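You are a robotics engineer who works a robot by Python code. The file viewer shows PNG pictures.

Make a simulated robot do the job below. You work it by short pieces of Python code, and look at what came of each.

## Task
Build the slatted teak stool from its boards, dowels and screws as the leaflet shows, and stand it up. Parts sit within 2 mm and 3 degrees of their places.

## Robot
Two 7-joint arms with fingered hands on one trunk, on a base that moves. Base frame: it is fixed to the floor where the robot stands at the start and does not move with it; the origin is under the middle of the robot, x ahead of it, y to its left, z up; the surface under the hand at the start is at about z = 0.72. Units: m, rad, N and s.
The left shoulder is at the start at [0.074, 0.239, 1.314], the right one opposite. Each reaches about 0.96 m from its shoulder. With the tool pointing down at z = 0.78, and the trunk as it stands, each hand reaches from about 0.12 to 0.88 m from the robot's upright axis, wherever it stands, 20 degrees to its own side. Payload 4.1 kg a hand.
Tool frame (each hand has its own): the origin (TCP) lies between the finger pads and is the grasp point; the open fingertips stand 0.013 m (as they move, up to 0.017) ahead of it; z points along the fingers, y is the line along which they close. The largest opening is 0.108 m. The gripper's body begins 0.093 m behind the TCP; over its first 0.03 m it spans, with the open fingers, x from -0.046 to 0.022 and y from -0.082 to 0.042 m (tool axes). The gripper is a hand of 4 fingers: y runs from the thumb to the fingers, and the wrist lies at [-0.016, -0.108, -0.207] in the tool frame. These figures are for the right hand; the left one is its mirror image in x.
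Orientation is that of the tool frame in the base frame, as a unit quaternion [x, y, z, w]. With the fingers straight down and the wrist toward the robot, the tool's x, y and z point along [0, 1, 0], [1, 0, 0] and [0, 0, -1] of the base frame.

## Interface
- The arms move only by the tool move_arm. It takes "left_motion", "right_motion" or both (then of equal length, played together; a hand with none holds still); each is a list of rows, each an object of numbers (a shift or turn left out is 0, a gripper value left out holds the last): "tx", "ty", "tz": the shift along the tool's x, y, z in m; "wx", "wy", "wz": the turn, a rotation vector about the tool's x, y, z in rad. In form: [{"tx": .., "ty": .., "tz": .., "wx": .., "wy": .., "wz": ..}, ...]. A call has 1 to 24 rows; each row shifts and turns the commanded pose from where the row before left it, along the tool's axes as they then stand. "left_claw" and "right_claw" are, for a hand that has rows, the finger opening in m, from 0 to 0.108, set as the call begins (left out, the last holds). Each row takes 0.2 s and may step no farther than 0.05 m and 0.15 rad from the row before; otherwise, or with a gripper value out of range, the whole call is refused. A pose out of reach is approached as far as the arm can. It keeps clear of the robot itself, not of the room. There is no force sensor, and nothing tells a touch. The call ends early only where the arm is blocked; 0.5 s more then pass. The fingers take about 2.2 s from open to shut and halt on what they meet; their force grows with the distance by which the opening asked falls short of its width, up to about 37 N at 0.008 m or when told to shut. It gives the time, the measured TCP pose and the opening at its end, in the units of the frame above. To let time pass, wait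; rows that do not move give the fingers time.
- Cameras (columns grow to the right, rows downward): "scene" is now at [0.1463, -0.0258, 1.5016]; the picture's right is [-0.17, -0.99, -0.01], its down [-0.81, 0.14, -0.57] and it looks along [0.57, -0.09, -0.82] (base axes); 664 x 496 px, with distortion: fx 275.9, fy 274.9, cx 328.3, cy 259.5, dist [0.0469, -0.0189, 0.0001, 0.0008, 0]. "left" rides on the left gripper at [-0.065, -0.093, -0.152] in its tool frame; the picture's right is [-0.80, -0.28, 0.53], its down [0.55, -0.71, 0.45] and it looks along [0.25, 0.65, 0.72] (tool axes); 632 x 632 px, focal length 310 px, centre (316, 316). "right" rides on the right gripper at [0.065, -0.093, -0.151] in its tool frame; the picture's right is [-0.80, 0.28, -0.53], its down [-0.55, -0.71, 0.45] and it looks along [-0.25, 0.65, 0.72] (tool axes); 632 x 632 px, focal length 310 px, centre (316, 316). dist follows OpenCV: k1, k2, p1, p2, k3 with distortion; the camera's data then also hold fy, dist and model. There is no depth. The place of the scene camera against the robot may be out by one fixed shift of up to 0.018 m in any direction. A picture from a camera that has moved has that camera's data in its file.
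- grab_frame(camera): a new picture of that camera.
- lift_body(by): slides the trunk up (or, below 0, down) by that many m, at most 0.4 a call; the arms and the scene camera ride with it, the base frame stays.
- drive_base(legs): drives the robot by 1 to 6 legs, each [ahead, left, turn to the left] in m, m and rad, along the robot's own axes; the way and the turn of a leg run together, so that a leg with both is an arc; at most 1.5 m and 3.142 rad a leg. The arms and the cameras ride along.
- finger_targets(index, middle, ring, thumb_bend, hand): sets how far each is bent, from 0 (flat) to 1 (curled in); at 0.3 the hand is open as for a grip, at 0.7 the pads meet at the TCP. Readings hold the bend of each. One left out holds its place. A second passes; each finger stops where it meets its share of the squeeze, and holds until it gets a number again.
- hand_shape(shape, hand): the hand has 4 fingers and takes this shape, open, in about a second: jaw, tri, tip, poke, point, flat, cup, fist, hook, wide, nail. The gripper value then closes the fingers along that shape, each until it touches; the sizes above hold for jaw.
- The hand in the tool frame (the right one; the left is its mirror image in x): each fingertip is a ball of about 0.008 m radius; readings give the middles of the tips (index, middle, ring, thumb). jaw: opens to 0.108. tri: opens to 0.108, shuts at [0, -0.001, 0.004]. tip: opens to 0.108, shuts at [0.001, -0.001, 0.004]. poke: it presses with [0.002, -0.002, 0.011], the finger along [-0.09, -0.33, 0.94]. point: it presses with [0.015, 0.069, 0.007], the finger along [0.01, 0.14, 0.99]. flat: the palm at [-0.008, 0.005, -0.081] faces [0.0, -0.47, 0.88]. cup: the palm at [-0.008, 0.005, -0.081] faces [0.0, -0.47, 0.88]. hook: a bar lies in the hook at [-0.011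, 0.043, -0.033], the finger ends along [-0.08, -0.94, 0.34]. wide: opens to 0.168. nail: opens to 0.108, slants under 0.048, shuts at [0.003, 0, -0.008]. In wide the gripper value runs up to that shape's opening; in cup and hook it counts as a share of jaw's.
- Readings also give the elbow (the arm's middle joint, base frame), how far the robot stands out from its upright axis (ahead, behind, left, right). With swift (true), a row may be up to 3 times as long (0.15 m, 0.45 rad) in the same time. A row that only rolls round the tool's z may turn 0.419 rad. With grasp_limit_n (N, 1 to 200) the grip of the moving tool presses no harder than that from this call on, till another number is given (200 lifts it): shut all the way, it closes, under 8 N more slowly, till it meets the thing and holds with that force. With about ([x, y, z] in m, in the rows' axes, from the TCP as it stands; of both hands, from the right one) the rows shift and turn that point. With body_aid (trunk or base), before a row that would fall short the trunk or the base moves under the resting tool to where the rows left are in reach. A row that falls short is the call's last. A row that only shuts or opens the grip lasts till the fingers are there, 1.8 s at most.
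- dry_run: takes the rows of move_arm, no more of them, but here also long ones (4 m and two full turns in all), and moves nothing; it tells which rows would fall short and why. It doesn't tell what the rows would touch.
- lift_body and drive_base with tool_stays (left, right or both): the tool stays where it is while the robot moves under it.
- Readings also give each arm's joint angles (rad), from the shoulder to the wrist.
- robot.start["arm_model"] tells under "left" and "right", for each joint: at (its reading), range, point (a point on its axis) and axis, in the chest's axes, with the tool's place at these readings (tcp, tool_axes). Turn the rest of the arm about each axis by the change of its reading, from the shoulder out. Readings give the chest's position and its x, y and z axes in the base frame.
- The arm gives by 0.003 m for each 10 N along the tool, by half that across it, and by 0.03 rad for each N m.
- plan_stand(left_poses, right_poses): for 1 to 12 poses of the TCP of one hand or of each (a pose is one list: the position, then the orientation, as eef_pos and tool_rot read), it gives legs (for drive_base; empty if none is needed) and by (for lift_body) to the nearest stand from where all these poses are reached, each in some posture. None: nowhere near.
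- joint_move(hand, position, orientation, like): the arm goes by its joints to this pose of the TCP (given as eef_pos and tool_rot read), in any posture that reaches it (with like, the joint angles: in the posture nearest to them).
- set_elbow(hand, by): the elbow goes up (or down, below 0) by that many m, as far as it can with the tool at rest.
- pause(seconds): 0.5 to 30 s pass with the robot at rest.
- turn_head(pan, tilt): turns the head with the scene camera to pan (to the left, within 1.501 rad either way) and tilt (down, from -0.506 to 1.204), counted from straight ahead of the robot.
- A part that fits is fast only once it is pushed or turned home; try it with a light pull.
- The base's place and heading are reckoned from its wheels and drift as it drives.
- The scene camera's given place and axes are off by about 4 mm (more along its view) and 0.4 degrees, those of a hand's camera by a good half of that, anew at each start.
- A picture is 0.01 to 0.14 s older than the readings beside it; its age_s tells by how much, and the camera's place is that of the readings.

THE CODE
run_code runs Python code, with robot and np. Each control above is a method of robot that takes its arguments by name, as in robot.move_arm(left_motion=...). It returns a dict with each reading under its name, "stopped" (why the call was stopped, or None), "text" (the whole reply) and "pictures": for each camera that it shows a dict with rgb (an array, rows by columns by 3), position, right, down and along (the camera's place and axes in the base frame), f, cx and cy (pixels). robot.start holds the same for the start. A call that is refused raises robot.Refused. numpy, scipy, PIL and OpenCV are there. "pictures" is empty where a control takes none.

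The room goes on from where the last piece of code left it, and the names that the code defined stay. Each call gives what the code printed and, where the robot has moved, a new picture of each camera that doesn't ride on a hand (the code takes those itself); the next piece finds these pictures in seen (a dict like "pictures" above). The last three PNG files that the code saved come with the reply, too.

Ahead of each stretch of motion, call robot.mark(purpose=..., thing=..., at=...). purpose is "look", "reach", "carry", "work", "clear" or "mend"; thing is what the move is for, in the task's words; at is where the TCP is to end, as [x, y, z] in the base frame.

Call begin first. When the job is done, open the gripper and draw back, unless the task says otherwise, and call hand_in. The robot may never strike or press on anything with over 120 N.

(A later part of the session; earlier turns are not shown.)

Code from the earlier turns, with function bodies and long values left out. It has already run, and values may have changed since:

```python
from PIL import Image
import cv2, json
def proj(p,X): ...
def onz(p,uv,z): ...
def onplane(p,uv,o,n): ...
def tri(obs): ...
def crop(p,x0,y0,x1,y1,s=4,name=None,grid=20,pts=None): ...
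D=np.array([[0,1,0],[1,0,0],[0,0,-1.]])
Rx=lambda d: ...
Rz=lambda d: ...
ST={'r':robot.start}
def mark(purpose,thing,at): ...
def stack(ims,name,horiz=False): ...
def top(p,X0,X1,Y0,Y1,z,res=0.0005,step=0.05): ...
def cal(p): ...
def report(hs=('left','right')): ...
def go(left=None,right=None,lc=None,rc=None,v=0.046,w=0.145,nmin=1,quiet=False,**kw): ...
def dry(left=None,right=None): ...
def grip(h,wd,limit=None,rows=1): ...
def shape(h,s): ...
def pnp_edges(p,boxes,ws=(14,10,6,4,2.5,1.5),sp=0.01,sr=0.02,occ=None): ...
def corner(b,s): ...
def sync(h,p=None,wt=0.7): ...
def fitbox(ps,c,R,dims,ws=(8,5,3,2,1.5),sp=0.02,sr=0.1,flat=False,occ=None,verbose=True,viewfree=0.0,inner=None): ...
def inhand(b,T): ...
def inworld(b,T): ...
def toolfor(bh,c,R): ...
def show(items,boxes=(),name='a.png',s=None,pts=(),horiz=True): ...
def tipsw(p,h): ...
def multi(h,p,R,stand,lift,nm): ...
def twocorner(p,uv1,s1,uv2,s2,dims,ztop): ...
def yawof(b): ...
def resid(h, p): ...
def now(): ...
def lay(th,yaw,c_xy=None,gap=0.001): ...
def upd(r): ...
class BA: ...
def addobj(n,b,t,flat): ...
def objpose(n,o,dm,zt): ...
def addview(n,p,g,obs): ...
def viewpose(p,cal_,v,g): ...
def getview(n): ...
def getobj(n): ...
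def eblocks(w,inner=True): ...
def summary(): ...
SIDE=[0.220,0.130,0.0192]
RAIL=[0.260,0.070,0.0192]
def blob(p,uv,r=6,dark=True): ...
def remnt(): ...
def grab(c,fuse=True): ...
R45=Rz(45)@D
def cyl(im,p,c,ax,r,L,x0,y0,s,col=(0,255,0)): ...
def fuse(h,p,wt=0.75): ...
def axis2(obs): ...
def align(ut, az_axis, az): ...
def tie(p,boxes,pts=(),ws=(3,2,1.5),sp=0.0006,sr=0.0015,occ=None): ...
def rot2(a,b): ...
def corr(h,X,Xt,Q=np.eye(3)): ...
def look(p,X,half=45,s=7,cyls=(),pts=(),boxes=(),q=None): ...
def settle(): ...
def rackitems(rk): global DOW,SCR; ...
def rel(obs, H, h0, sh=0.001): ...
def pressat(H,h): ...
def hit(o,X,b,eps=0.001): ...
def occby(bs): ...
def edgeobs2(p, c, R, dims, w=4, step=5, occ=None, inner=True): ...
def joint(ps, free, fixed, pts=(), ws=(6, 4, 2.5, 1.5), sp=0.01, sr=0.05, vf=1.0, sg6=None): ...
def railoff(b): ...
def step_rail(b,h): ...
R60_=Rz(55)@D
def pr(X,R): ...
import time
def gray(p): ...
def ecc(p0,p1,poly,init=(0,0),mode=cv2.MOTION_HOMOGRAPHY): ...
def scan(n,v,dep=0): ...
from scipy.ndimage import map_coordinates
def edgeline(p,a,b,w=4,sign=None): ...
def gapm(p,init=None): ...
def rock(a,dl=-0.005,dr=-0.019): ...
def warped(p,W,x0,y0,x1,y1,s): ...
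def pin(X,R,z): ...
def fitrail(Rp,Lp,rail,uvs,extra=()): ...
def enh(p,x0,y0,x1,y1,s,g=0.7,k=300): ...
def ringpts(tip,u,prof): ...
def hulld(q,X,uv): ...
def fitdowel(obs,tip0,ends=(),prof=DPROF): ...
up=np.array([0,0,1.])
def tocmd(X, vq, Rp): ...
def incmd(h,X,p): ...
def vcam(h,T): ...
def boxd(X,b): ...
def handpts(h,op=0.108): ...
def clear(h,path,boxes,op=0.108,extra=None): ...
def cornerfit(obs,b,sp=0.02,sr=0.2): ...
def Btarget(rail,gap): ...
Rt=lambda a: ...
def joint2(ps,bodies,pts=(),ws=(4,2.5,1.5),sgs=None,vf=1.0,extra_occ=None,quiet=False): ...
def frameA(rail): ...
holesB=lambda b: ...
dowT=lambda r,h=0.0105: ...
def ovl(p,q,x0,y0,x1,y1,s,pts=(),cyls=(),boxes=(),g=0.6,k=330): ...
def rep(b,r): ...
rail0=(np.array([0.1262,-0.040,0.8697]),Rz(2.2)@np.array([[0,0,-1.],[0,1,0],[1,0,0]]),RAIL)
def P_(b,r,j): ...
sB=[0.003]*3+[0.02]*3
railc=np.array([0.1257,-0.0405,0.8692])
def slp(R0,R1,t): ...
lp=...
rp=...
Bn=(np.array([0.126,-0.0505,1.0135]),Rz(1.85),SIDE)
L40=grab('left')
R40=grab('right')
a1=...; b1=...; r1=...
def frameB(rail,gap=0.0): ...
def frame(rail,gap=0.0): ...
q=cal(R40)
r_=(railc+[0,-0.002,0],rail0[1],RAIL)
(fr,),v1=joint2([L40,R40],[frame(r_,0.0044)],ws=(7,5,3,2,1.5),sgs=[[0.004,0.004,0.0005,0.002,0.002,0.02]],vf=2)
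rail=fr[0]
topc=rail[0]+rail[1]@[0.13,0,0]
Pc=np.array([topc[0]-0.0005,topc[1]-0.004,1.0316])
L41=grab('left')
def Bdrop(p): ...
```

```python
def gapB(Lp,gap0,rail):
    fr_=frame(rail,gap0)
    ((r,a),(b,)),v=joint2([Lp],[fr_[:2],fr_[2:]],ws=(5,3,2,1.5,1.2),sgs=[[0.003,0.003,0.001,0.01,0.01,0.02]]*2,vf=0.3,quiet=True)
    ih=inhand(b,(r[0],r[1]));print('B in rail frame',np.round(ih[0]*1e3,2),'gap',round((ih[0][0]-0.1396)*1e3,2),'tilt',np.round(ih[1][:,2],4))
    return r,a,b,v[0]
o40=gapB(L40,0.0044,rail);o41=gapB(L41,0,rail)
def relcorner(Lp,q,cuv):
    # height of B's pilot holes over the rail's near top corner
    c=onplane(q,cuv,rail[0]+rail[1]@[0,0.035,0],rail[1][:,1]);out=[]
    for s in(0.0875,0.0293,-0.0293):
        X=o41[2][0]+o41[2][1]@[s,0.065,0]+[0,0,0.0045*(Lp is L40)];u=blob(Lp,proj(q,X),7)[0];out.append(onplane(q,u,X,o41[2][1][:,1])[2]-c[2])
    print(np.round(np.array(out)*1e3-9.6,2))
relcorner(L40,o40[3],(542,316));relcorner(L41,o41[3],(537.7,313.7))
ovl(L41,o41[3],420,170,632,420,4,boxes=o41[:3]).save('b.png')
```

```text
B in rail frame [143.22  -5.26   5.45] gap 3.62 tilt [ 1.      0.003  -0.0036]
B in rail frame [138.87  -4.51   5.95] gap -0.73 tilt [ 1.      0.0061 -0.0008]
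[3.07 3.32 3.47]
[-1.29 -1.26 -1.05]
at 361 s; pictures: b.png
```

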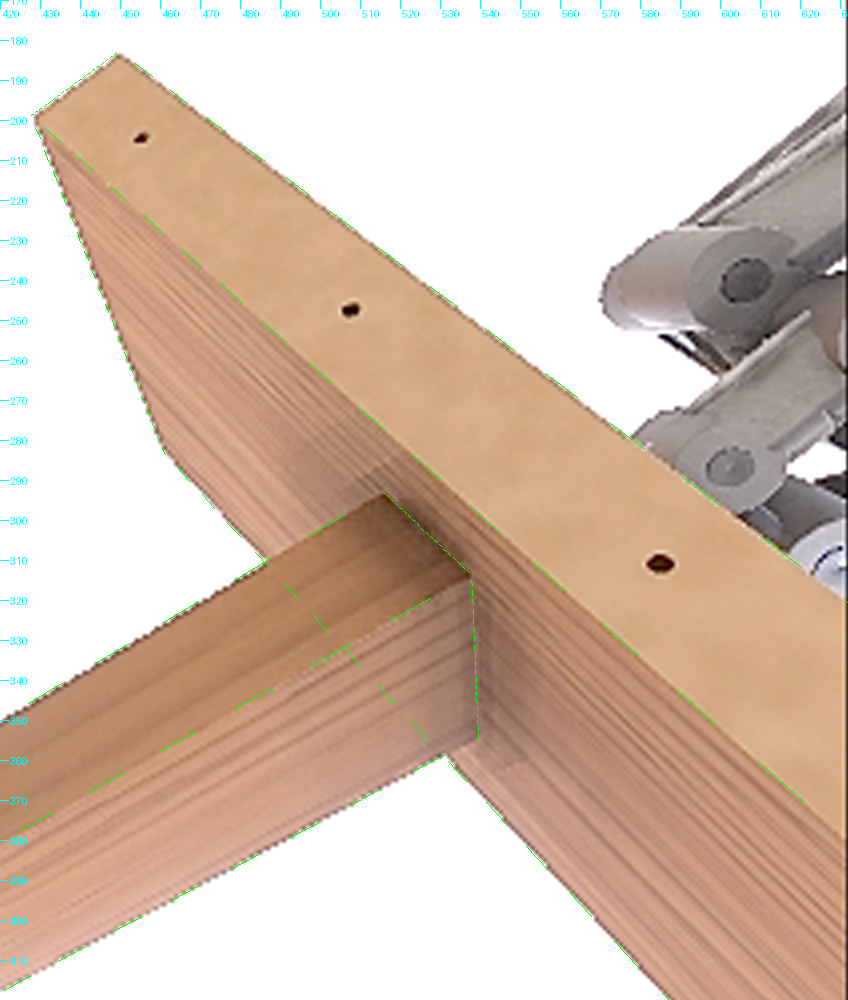

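```python
def gapfit(Lp,g0,rail):
    (fr_,),v=joint2([Lp],[frame(rail,g0)],ws=(4,3,2,1.5),sgs=[[0.003,0.003,0.001,0.01,0.01,0.02]],vf=0.3,quiet=True)
    q=v[0];r=fr_[0]
    cs=[]
    for nm,s,uv in CU[id(Lp)]:
        cs.append(np.array(uv)-proj(q,r[0]+r[1]@(np.array(s)*np.array(RAIL)/2)))
    d=np.mean(cs,0);out=[]
    vz=proj(q,fr_[2][0]+fr_[2][1]@[0.03,0.065,0.001])-proj(q,fr_[2][0]+fr_[2][1]@[0.03,0.065,0])
    for s in(0.0875,0.0293,-0.0293):
        X=fr_[2][0]+fr_[2][1]@[s,0.065,0];u=blob(Lp,proj(q,X),7)[0]-d;out.append(fr_[2][1].T@(onplane(q,u,X,fr_[2][1][:,1])-X)*1e3+[0,0,g0*1e3])
    print('corner res',np.round(cs,1).tolist(),'holes (x,y,gap)',np.round(out,2).tolist())
CU={id(L40):[('n',(1,1,1),(542.2,316)),('f',(1,1,-1),(519.8,295.6))],id(L41):[('n',(1,1,1),(537.8,313.7)),('f',(1,1,-1),(516,293.1))]}
gapfit(L40,0.0044,rail);gapfit(L41,0,rail)
```

```text
corner res [[-2.1, 0.4], [-1.8, 1.1]] holes (x,y,gap) [[-1.29, -0.0, 5.64], [-0.37, -0.0, 5.73], [0.64, -0.0, 5.55]]
corner res [[-1.4, 0.5], [-0.9, 0.8]] holes (x,y,gap) [[-1.22, -0.0, 0.9], [-0.13, -0.0, 0.89], [0.82, -0.0, 0.84]]
at 361 s; pictures: none, as the robot has not moved
```

```python
go(right=[(Pc+[0,0,-0.0245],R60_)],nmin=3)
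time.sleep(0.8);L42=grab('left')
def relB(p0,p1):
    pB_=[(445,198),(452,190),(615,305),(600,335)];pR_=[(480,318),(516,297),(535,314),(536,351),(510,365)]
    pR_=[(478,312),(516,290),(540,313),(541,356),(505,372)]
    WR,er,_=ecc(p0,p1,pR_,(0,0))
    out=[]
    for uv in((455.5,204.5),(507.7,247.3),(585,310.7)):
        out.append(blob(p1,uv,7)[0]-blob(p0,uv,7)[0])
    print('holes',np.round(out,2).tolist(),'rail',np.round(WR([(516,293),(538,314),(539,354)])-[(516,293),(538,314),(539,354)],2).tolist(),er)
relB(L41,L42);print(proj(cal(L41),topc+[0,0.035,-0.001])-proj(cal(L41),topc+[0,0.035,0]))
stack([ovl(L41,v1[0],500,270,570,370,8),ovl(L42,v1[0],500,270,570,370,8)],'a.png',True)
```

```text
rows 3 t 361.6
right tcp [ 0.1237 -0.044   1.032 ] off(mm) [ 0.4  1.9 24.9] rot(mrad) [  9. -13.   5.] grip 0.0001 q [ 0.56  0.78 -1.08  2.32  0.55 -1.15  0.52]
holes [[-0.89, -0.0], [-1.13, -0.12], [-1.69, -0.41]] rail [[-1.52, -0.05], [-1.38, -0.17], [-0.91, -0.23]] 2.0684611741986347
[-1.5238  0.8869]
at 362 s; pictures: scene, a.png
```

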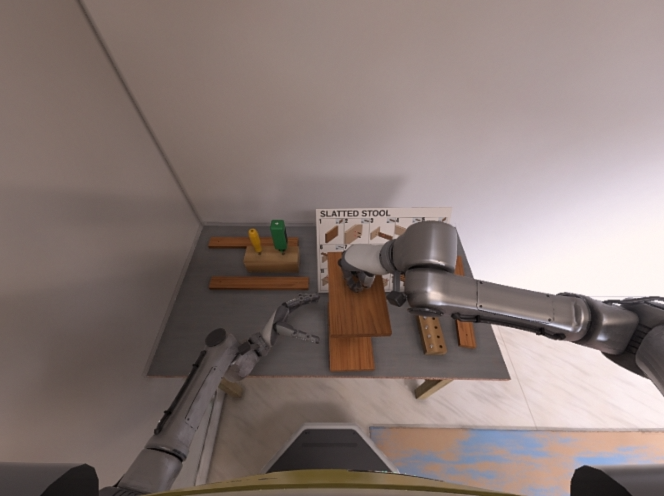

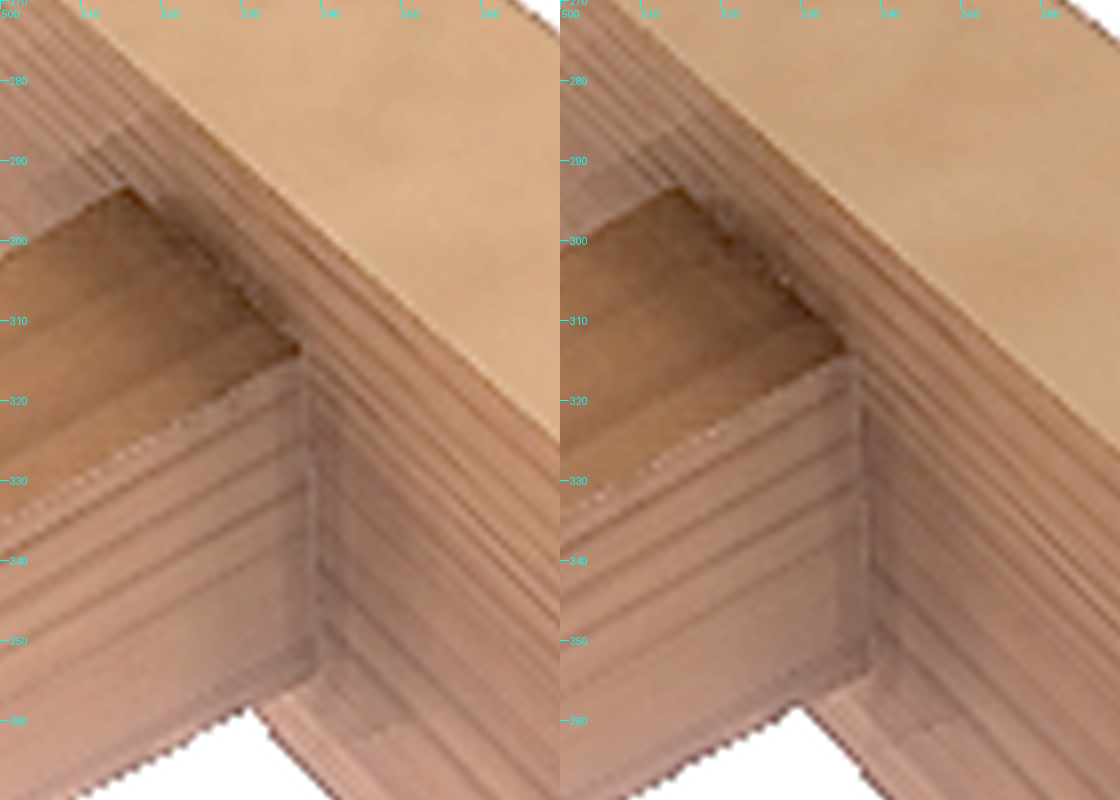

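```python
def subedge(p,a,b,w=3,sign=0):
    ss,v,n=edgeline(p,a,b,w);m=v.mean(0);g=np.gradient(m);g=np.abs(g) if sign==0 else g*sign
    return (np.array(a)+np.array(b))/2+n*ss[g.argmax()],round(ss[g.argmax()],2)
for Lp,eB,cn,cf in((L41,((511,270),(570,325)),(537.8,313.7),(516,293.1)),(L40,((522.5,270),(570,309.5)),(542.2,316),(519.8,295.6))):
    q=o41[3] if Lp is L41 else o40[3]
    uB,s=subedge(Lp,*eB);n=rail[1][:,1]
    XB=onplane(q,uB,rail[0]+n*0.055,n);Xn=onplane(q,cn,rail[0]+n*0.035,n);Xf=onplane(q,cf,rail[0]+n*0.035,n)
    print(q['position'],s,XB,Xn,Xf,'gap mm',round((XB[2]-(Xn[2]+Xf[2])/2)*1e3,2),'thickness',round(np.linalg.norm(Xn-Xf)*1e3,2))
```

```text
[0.0216 0.1978 0.9386] -1.3 [0.1122 0.0128 1.0005] [ 0.114  -0.0072  0.9999] [ 0.1331 -0.0065  1.    ] gap mm 0.58 thickness 19.07
[0.0233 0.1987 0.9379] -0.5 [0.1167 0.0129 1.0053] [ 0.1135 -0.0072  1.    ] [ 0.1324 -0.0065  0.9997] gap mm 5.5 thickness 18.87
at 362 s; pictures: none, as the robot has not moved
```

```python
yawF=np.degrees(np.arctan2(-rail[1][0,1],rail[1][1,1]));RS=Rz(yawF)@Rx(-90)@D
PS=np.r_[rail[0][:2],0.8692]+Rz(yawF)@[0.001,0.003,0.006];print(PS,yawF)
mark('reach','frame: grip the rail',PS)
go(left=[(PS+[0,0.04,0],RS),(PS,RS)],right=[(Pc+[0,0,0.014],R60_),(Pc+[0,-0.08,0.04],R60_),(np.array([0.13,-0.3,1.07]),R45)],lc=0.05,v=0.04)
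settle();L43=grab('left');R43=grab('right');S43=grab('scene');fuse('left',L43,0.7);fuse('right',R43,0.6)
(fr,),v1=joint2([L43,R43],[frame(rail)],ws=(5,3,2,1.5),sgs=[[0.004,0.004,0.0005,0.002,0.002,0.02]],vf=2);print(fr[0])
show([(L43,(0,0,632,632),1.3),(R43,(0,0,632,632),1.3)],boxes=fr,name='a.png')
allp=[]
for n,v in list(globals().items()):
    if n not in('allp',): scan(n,v)
seen_=set();cand=[]
for t,n,c,p in allp:
    if id(p['rgb']) in seen_ or c=='scene': continue
    seen_.add(id(p['rgb']))
    try: u=proj(cal(p),np.array([[0.41,0.19,0.94],[0.41,0.19,0.79]]))
    except Exception: continue
    if (u>-20).all() and (u<650).all(): cand.append((round(np.linalg.norm(p['position']-[0.41,0.19,0.85]),3),n,np.round(p['position'],2).tolist(),p))
cand.sort(key=lambda a:a[0]);print([c[:3] for c in cand])
```

```text
[ 0.1247 -0.0386  0.8752] 2.0236318624210403
rows 11 t 364.5
left tcp [ 0.1243 -0.0395  0.877 ] off(mm) [-0.4 -0.9  1.8] rot(mrad) [-7.  0.  2.] grip 0.0492 q [-0.1   0.07 -0.31  1.44  1.96 -0.65 -0.42]
right tcp [ 0.1298 -0.3008  1.0687] off(mm) [-0.2 -0.8 -1.3] rot(mrad) [ 8.  1. -1.] grip 0.0001 q [ 0.3   1.48 -0.8   2.37  0.94 -0.65  0.33]
body 0 shift [-0.6 -0.6  0.2] turn [-0.07 -0.02  0.07]
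[(0, 0, 182, 0.26), (0, 1, 65, 0.18), (0, 2, 142, 0.31), (1, 0, 53, 0.28), (1, 1, 114, 0.08), (1, 2, 190, 0.19)] []
(array([ 0.1233, -0.0422,  0.8698]), array([[ 0.0001, -0.0365, -0.9993],
       [-0.0005,  0.9993, -0.0365],
       [ 1.    ,  0.0005,  0.0001]]), [0.26, 0.07, 0.0192])
[(np.float64(0.291), 'ALLP[52]', [0.13, 0.25, 0.88]), (np.float64(0.291), 'ALLP[53]', [0.13, 0.25, 0.88]), (np.float64(0.292), 'l36', [0.13, 0.25, 0.88]), (np.float64(0.292), 'l37', [0.13, 0.25, 0.88]), (np.float64(0.334), 'L33', [0.09, 0.17, 0.94]), (np.float64(0.372), 'ALLP[58]', [0.05, 0.2, 0.94]), (np.float64(0.372), 'L44', [0.05, 0.2, 0.94]), (np.float64(0.372), 'L45', [0.05, 0.2, 0.94]), (np.float64(0.372), 'L46', [0.05, 0.2, 0.94]), (np.float64(0.372), 'L49', [0.05, 0.2, 0.94]), (np.float64(0.372), 'L50', [0.05, 0.2, 0.94]), (np.float64(0.372), 'L51', [0.05, 0.2, 0.94]), (np.float64(0.372), 'L52', [0.05, 0.2, 0.94]), (np.float64(0.372), 'L54', [0.05, 0.2, 0.94]), (np.float64(0.372), 'L56', [0.05, 0.2, 0.94]), (np.float64(0.373), 'L53', [0.05, 0.2, 0.94]), (np.float64(0.373), 'L55', [0.05, 0.2, 0.94]), (np.float64(0.397), 'q', [0.02, 0.2, 0.94]), (np.float64(0.397), 'L41', [0.02, 0.2, 0.94]), (np.float64(0.398), 'L42', [0.02, 0.2, 0.94]), (np.float64(0.437), "VW['L20'][0]", [0.01, 0.21, 1.02]), (np.float64(0.438), 'ALLP[39]', [0.01, 0.21, 1.02]), (np.float64(0.438), 'l30', [0.01, 0.21, 1.02]), (np.float64(0.438), 'L31', [0.01, 0.21, 1.02]), (np.float64(0.438), 'l33', [0.01, 0.21, 1.02]), (np.float64(0.439), 'ALLP[32]', [0.01, 0.21, 1.02]), (np.float64(0.439), 'l26', [0.01, 0.21, 1.02]), (np.float64(0.455), 'ALLP[37]', [0.03, -0.04, 0.93]), (np.float64(0.455), 'ALLP[38]', [0.03, -0.04, 0.93]), (np.float64(0.456), 'ALLP[67]', [-0.04, 0.17, 0.93]), (np.float64(0.467), 'ALLP[65]', [0.01, -0.04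, 0.93]), (np.float64(0.48), 'R55', [0.02, -0.08, 0.92]), (np.float64(0.482), 'R53', [0.02, -0.08, 0.91]), (np.float64(0.484), 'ALLP[63]', [0.02, -0.08, 0.92]), (np.float64(0.485), 'ALLP[64]', [0.01, -0.08, 0.93]), (np.float64(0.487), 'ALLP[62]', [0.01, -0.08, 0.93]), (np.float64(0.491), 'views[7]', [0.03, 0.11, 1.15]), (np.float64(0.526), 'views[10]', [0.04, -0.17, 0.95]), (np.float64(0.526), 'ALLP[48]', [-0.05, -0.06, 0.77]), (np.float64(0.529), 'ALLP[49]', [-0.05, -0.06, 0.76]), (np.float64(0.53), 'ALLP[46]', [-0.04, -0.06, 0.73]), (np.float64(0.53), 'ALLP[47]', [-0.04, -0.06, 0.73]), (np.float64(0.534), "VW['L7'][0]", [0.04, -0.17, 0.98]), (np.float64(0.541), "VW['L8'][0]", [0.05, -0.2, 0.93]), (np.float64(0.545), 'ALLP[50]', [-0.07, -0.07, 0.81]), (np.float64(0.55), 'R28', [0.03, -0.02, 1.19]), (np.float64(0.555), 'R27', [0.03, -0.02, 1.2]), (np.float64(0.558), 'R1', [0.02, -0.06, 1.16]), (np.float64(0.558), 'R31', [0.01, -0.04, 1.17]), (np.float64(0.558), 'R2', [0.02, -0.06, 1.16]), (np.float64(0.561), "VW['L11'][0]", [0.02, -0.21, 0.9]), (np.float64(0.563), 'R30', [0.02, -0.04, 1.18]), (np.float64(0.57), 'R65', [0.02, -0.08, 1.16]), (np.float64(0.57), 'R66', [0.02, -0.08, 1.16]), (np.float64(0.571), 'R7', [0.01, -0.08, 1.16]), (np.float64(0.572), 'R29', [0.02, -0.04, 1.2]), (np.float64(0.573), 'R4', [0.01, -0.08, 1.16]), (np.float64(0.573), 'R9', [0.01, -0.08, 1.16]), (np.float64(0.574), 'Rr', [0.02, -0.08, 1.17]), (np.float64(0.574), 'R3', [0.03, -0.1, 1.16]), (np.float64(0.574), 'R64', [0.02, -0.08, 1.17]), (np.float64(0.574), 'R67', [0.02, -0.08, 1.17]), (np.float64(0.574), 'R8', [0.01, -0.08, 1.16]), (np.float64(0.576), 'R21', [0.02, -0.08, 1.17]), (np.float64(0.576), 'R22', [0.01, -0.08, 1.17]), (np.float64(0.576), 'R26', [0.01, -0.04, 1.2]), (np.float64(0.578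), 'R20', [0.02, -0.08, 1.17]), (np.float64(0.579), 'R17', [0.01, -0.09, 1.17]), (np.float64(0.581), 'R19', [0.02, -0.08, 1.18]), (np.float64(0.582), 'R16', [0.01, -0.09, 1.17]), (np.float64(0.582), 'R63', [0.02, -0.08, 1.19]), (np.float64(0.583), 'R41', [0.02, -0.08, 1.18]), (np.float64(0.584), 'R15', [0.02, -0.09, 1.18]), (np.float64(0.588), 'R18', [0.02, -0.08, 1.19]), (np.float64(0.591), 'R40', [0.02, -0.08, 1.2]), (np.float64(0.591), 'R14', [0.02, -0.08, 1.2]), (np.float64(0.594), 'vs[1]', [-0.05, -0.18, 0.93]), (np.float64(0.595), 'R33', [-0.05, -0.18, 0.94]), (np.float64(0.596), 'R37', [-0.05, -0.18, 0.94]), (np.float64(0.596), 'R38', [-0.05, -0.18, 0.94]), (np.float64(0.596), 'R39', [-0.05, -0.18, 0.94]), (np.float64(0.598), 'ALLP[66]', [0.12, -0.31, 1.01]), (np.float64(0.598), 'ALLP[68]', [0.12, -0.31, 1.01]), (np.float64(0.598), 'ALLP[70]', [0.12, -0.31, 1.01]), (np.float64(0.598), 'R62', [0.12, -0.31, 1.01]), (np.float64(0.603), 'R10', [0.02, -0.11, 1.19]), (np.float64(0.603), 'R23', [0.02, -0.1, 1.2]), (np.float64(0.609), 'v', [-0.08, -0.17, 0.93]), (np.float64(0.633), 'ALLP[30]', [0.03, -0.3, 0.96]), (np.float64(0.634), "VW['R17'][0]", [0.03, -0.3, 0.96]), (np.float64(0.636), 'ALLP[29]', [0.03, -0.31, 0.96]), (np.float64(0.682), "VW['R15'][0]", [0.03, -0.36, 0.98]), (np.float64(0.743), 'R43', [0.02, -0.32, 1.22]), (np.float64(0.744), 'views[11]', [0.01, -0.41, 1.02]), (np.float64(0.744), 'R6', [0.01, -0.41, 1.03]), (np.float64(0.77), 'views[4]', [-0.15, -0.24, 1.15]), (np.float64(0.773), 'views[5]', [0.07, -0.45, 1.1]), (np.float64(0.773), "VW['R7'][0]", [0.01, -0.41, 1.13]), (np.float64(0.773), "VW['R10'][0]", [0.01, -0.41, 1.12]), (np.float64(0.773), 'ALLP[25]', [0.01, -0.41, 1.12]), (np.float64(0.773), 'ALLP[27]', [0.01, -0.41, 1.12]), (np.float64(0.798),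 'R0', [0.11, -0.51, 1.1]), (np.float64(0.829), 'views[1]', [-0.14, -0.35, 1.15])]
at 367 s; pictures: scene, a.png
```

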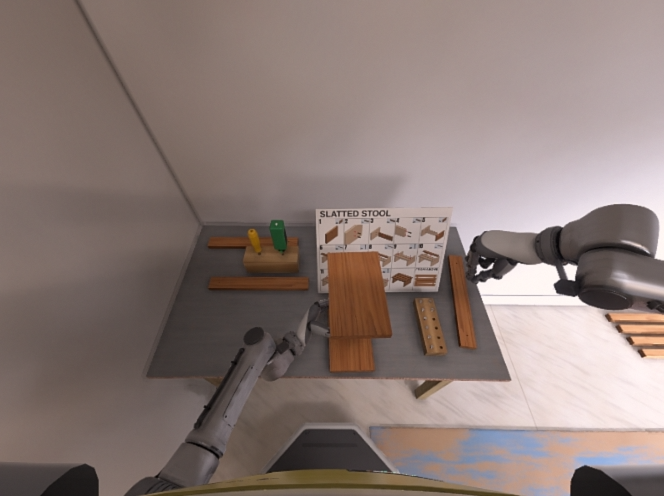

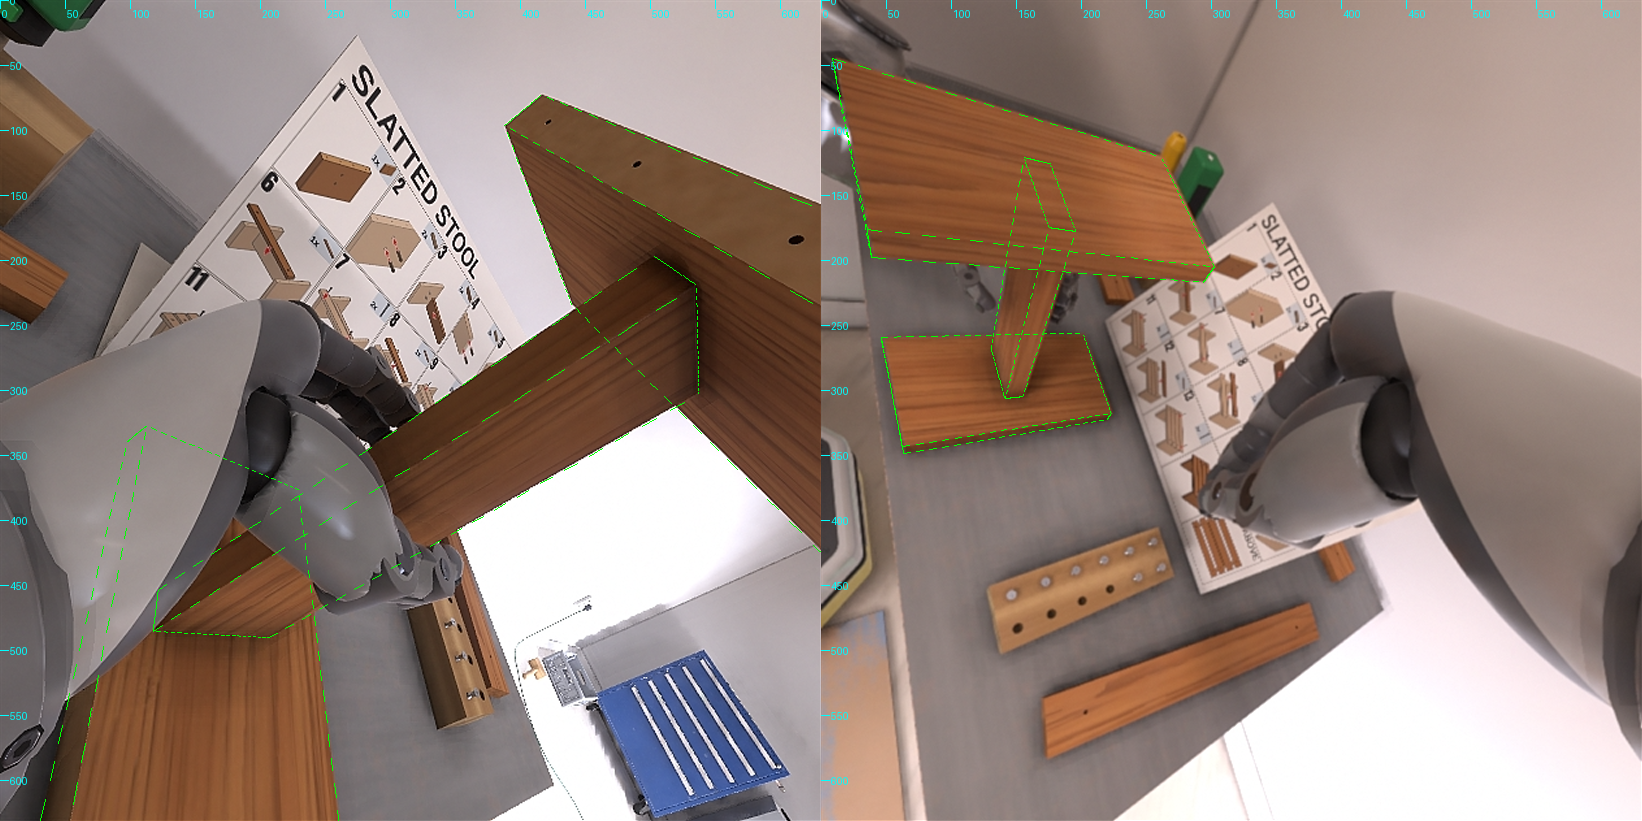

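```python
PIC={c[1]:c[3] for c in cand}
def rectv(p,X,half=0.12,res=0.0003,g=0.8,k=290):
    # upright view on a vertical plane through X that faces the camera
    q=cal(p);d=np.array(X)-q['position'];d[2]=0;d/=np.linalg.norm(d);r=np.array([d[1],-d[0],0]);w=int(0.11/res);h=int(2*half/res)
    uu,vv=np.meshgrid((np.arange(w)-w/2)*res,(np.arange(h)-h/2)*res);P=np.array(X)+uu[...,None]*r-vv[...,None]*up
    U=proj(q,P).astype(np.float32);a=cv2.remap(p['rgb'],U[...,0],U[...,1],cv2.INTER_CUBIC);return Image.fromarray(np.clip((a/255.)**g*k,0,255).astype(np.uint8))
Xd=[0.41,0.19,0.85]
stack([rectv(PIC[n],Xd,0.115,0.00028) for n in('l36','L41','ALLP[37]','ALLP[66]','R28')],'a.png',True)
stack([rectv(PIC[n],Xd,0.115,0.00028) for n in("VW['L20'][0]",'views[7]','R55',"VW['L11'][0]",'R33')],'b.png',True)
```

```text
at 367 s; pictures: a.png, b.png
```

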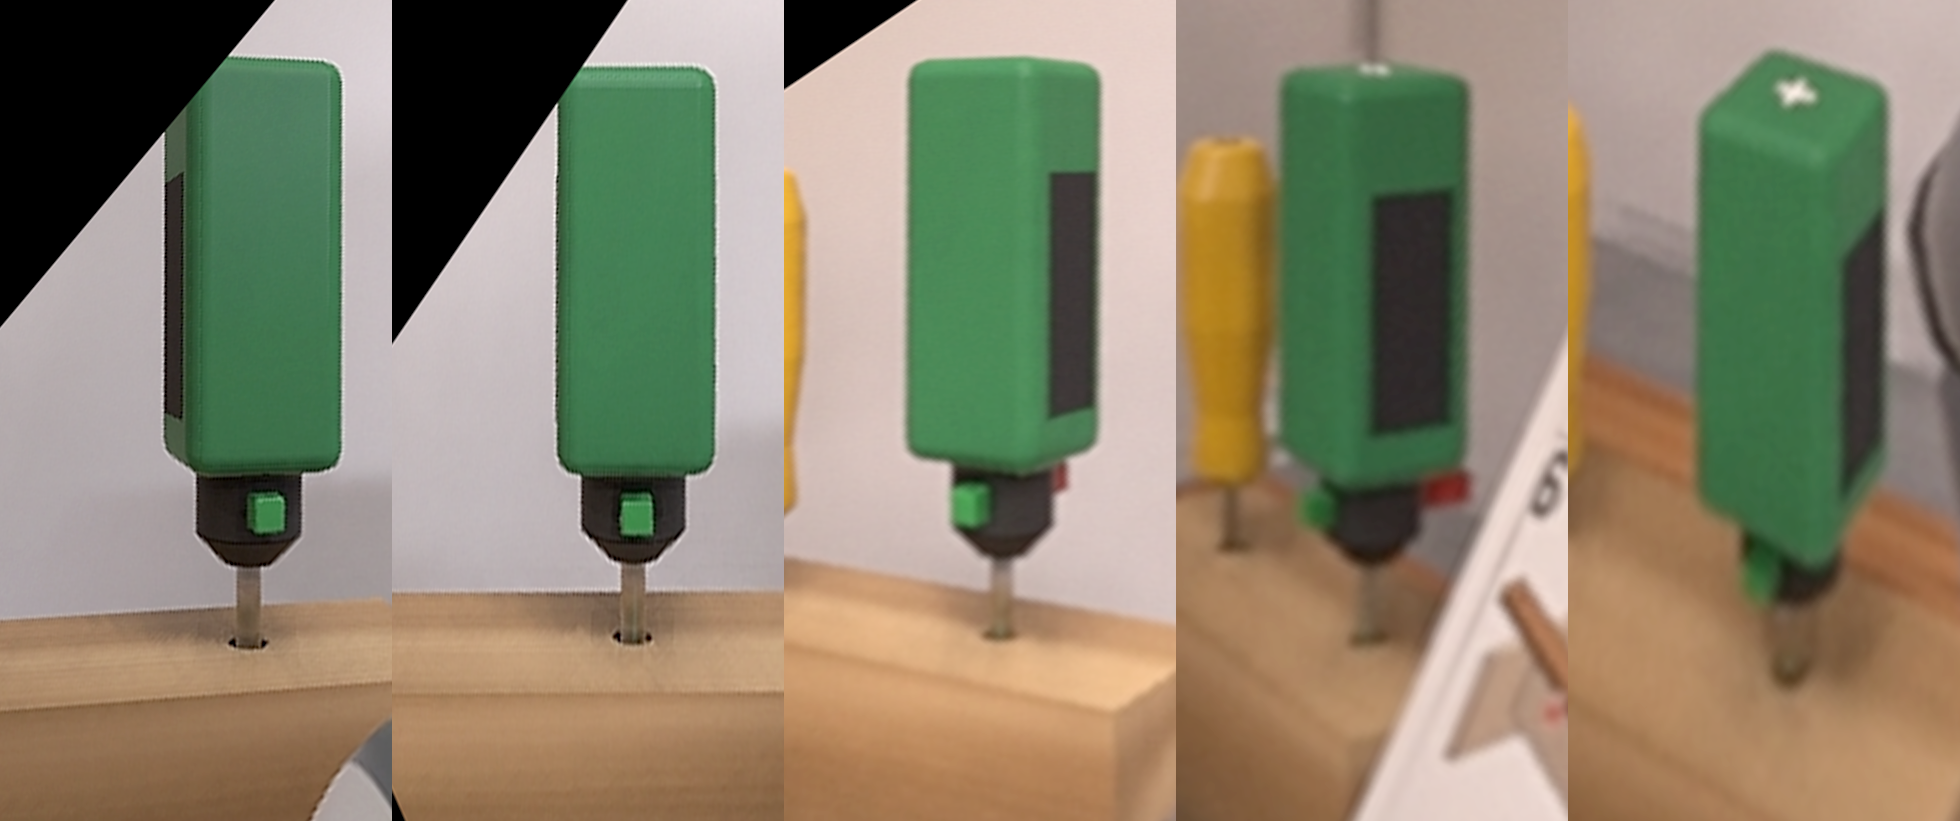

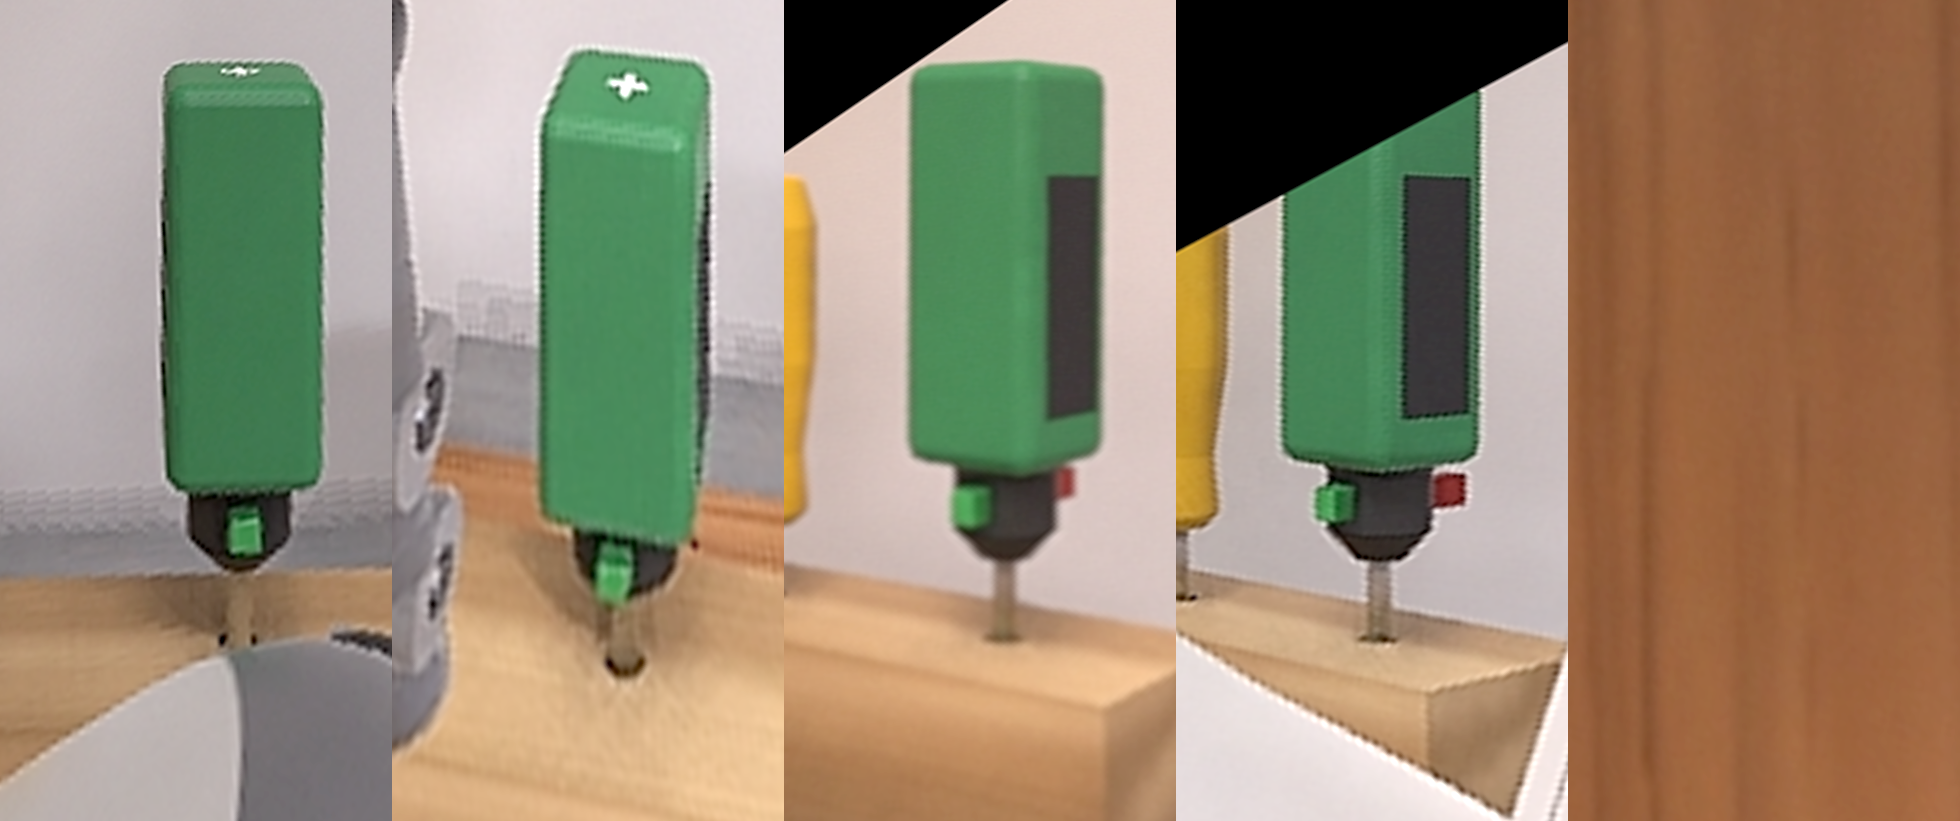

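```python
Xs=np.array([0.54,-0.42,0.735]);seen_=set();c2=[]
for t,n,c,p in allp:
    if id(p['rgb']) in seen_: continue
    seen_.add(id(p['rgb']))
    try: u=proj(cal(p),Xs)
    except Exception: continue
    if (u>0).all() and (u<632).all() and p['position'][1]<-0.28: c2.append((n,np.round(p['position'],2).tolist(),np.round(u).tolist(),p))
print([c[:3] for c in c2]);PIC.update({c[0]:c[3] for c in c2})
stack([top(cal(PIC[n]),0.2,0.62,-0.56,-0.1,0.735,res=0.0007) for n in('R43','views[5]','R0')],'a.png',True)
stack([top(cal(S43),-0.05,0.62,-0.56,0.56,0.735,res=0.0007)],'b.png',True)
print(ST['r']['stands out'])
```

```text
[('S1', [-0.24, -0.48, 1.5], [483.0, 248.0]), ('S0', [-0.15, -0.6, 1.5], [447.0, 242.0]), ('R0', [0.11, -0.51, 1.1], [400.0, 386.0]), ('views[5]', [0.07, -0.45, 1.1], [402.0, 361.0]), ('views[11]', [0.01, -0.41, 1.02], [612.0, 146.0]), ('R6', [0.01, -0.41, 1.03], [612.0, 146.0]), ('R13', [0.03, -0.34, 0.95], [525.0, 387.0]), ("VW['R20'][0]", [-0.05, -0.35, 0.96], [530.0, 371.0]), ('ALLP[33]', [-0.05, -0.34, 0.93], [552.0, 371.0]), ('ALLP[34]', [-0.05, -0.34, 0.92], [564.0, 368.0]), ('ALLP[35]', [-0.05, -0.34, 0.92], [564.0, 367.0]), ('ALLP[36]', [-0.05, -0.34, 0.95], [541.0, 373.0]), ('ALLP[57]', [-0.01, -0.29, 0.95], [469.0, 273.0]), ('ALLP[59]', [0.0, -0.34, 0.93], [542.0, 379.0]), ('ALLP[60]', [-0.0, -0.34, 0.92], [553.0, 377.0]), ('ALLP[61]', [-0.0, -0.34, 0.94], [535.0, 381.0]), ('R24', [0.06, -0.34, 0.94], [521.0, 391.0]), ('R25', [0.06, -0.34, 0.95], [520.0, 393.0]), ('R43', [0.02, -0.32, 1.22], [402.0, 432.0]), ('R11', [0.03, -0.34, 0.95], [529.0, 388.0]), ('R12', [0.03, -0.34, 0.92], [547.0, 381.0])]
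[0.528, 0.289, 0.318, 0.687]
at 367 s; pictures: a.png, b.png
```

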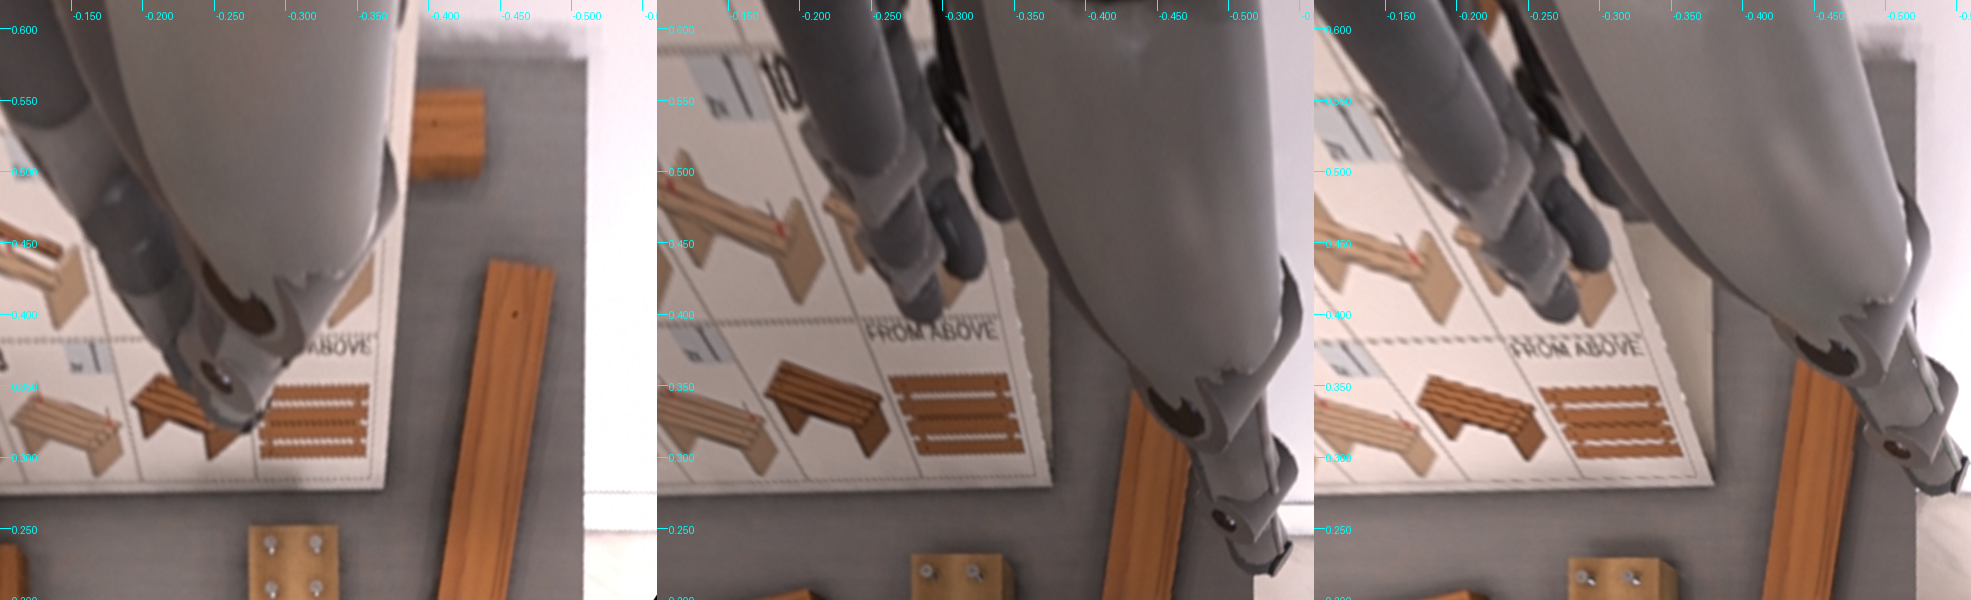

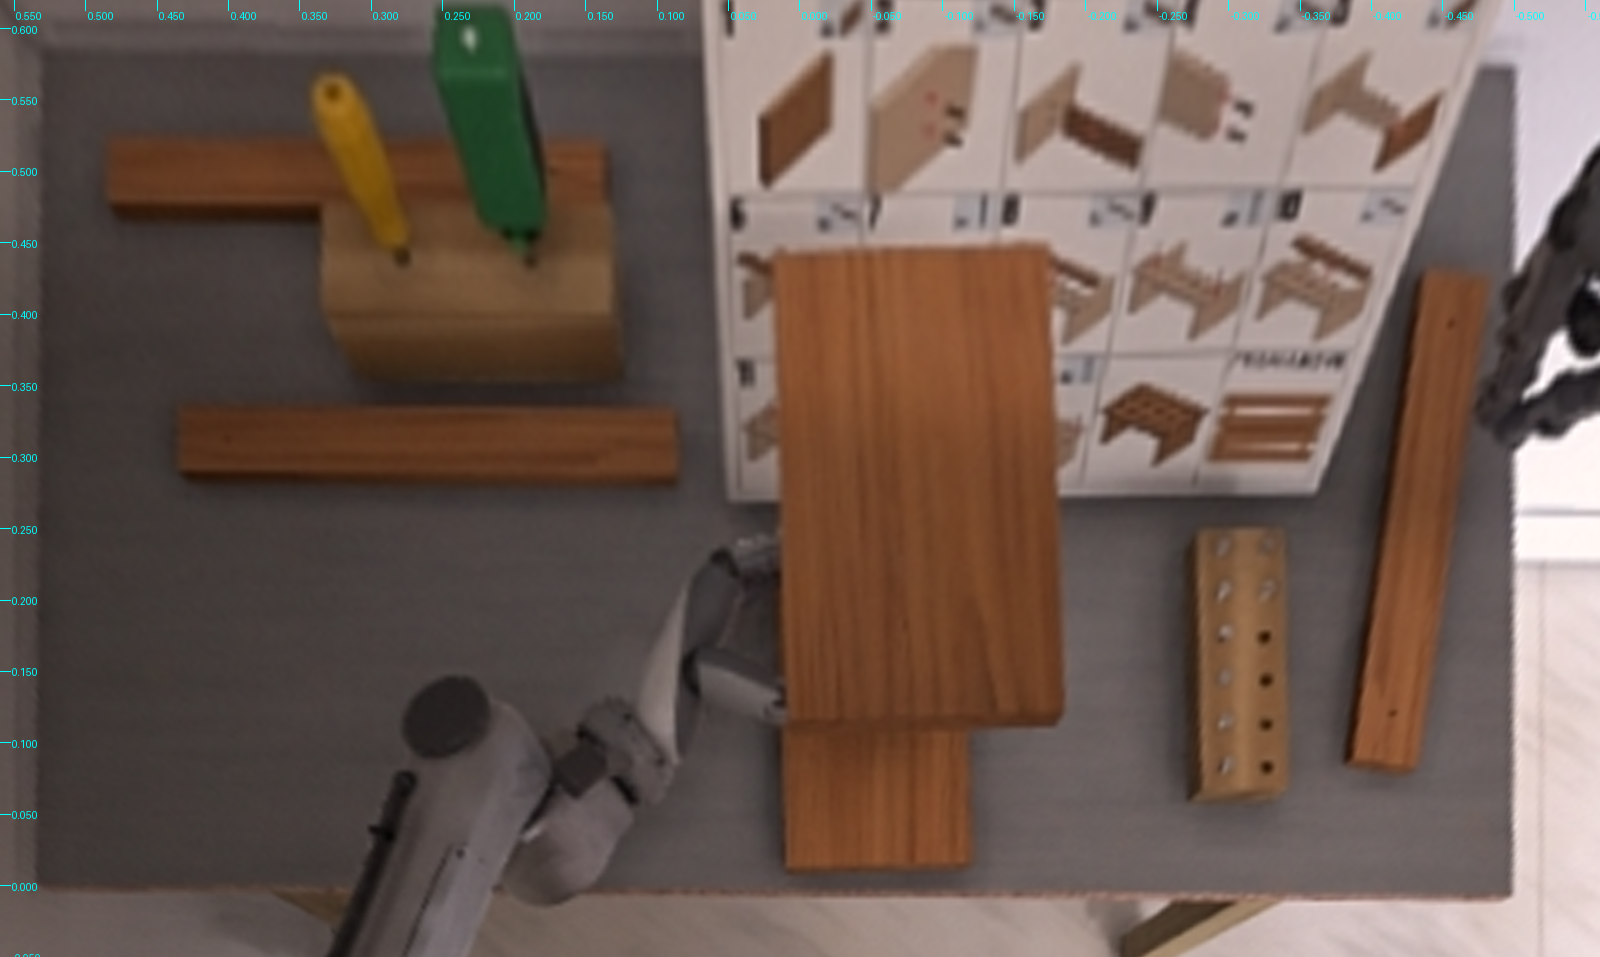

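```python
q=cal(S43)
stack([crop(S43,180,340,480,496,4,grid=20),crop(PIC["VW['L20'][0]"],0,0,632,632,1,grid=50)],'a.png',True)
print('feet',onz(q,(237,395),0),onz(q,(418,395),0))
def tri2(obs): 
    X,r=tri([(cal(p),uv) for p,uv in obs]);print(np.round(X,4),r);return X
for n in('l36','L41','ALLP[37]','views[7]','R28'): print(n,np.round(proj(cal(PIC[n]),np.array([[0.41,0.19,0.787],[0.40,0.27,0.787],[0.40,0.27,0.92]]))).tolist())
stack([top(cal(PIC[n]),0.3,0.6,0.05,0.55,0.787,res=0.0008) for n in('views[7]','R28',"VW['L20'][0]")],'b.png',True)
stack([top(cal(PIC[n]),0.25,0.6,0.05,0.55,0.735,res=0.0008) for n in('views[7]','R28','R40')],'c.png',True)
```

```text
feet [0.0744 0.4895 0.    ] [ 0.0758 -0.4422  0.    ]
l36 [[181.0, 166.0], [65.0, 80.0], [197.0, -143.0]]
L41 [[93.0, 132.0], [-17.0, 46.0], [87.0, -105.0]]
ALLP[37] [[420.0, 170.0], [389.0, 124.0], [478.0, 12.0]]
views[7] [[331.0, 278.0], [296.0, 308.0], [243.0, 266.0]]
R28 [[345.0, 246.0], [327.0, 208.0], [371.0, 156.0]]
at 367 s; pictures: a.png, b.png, c.png
```

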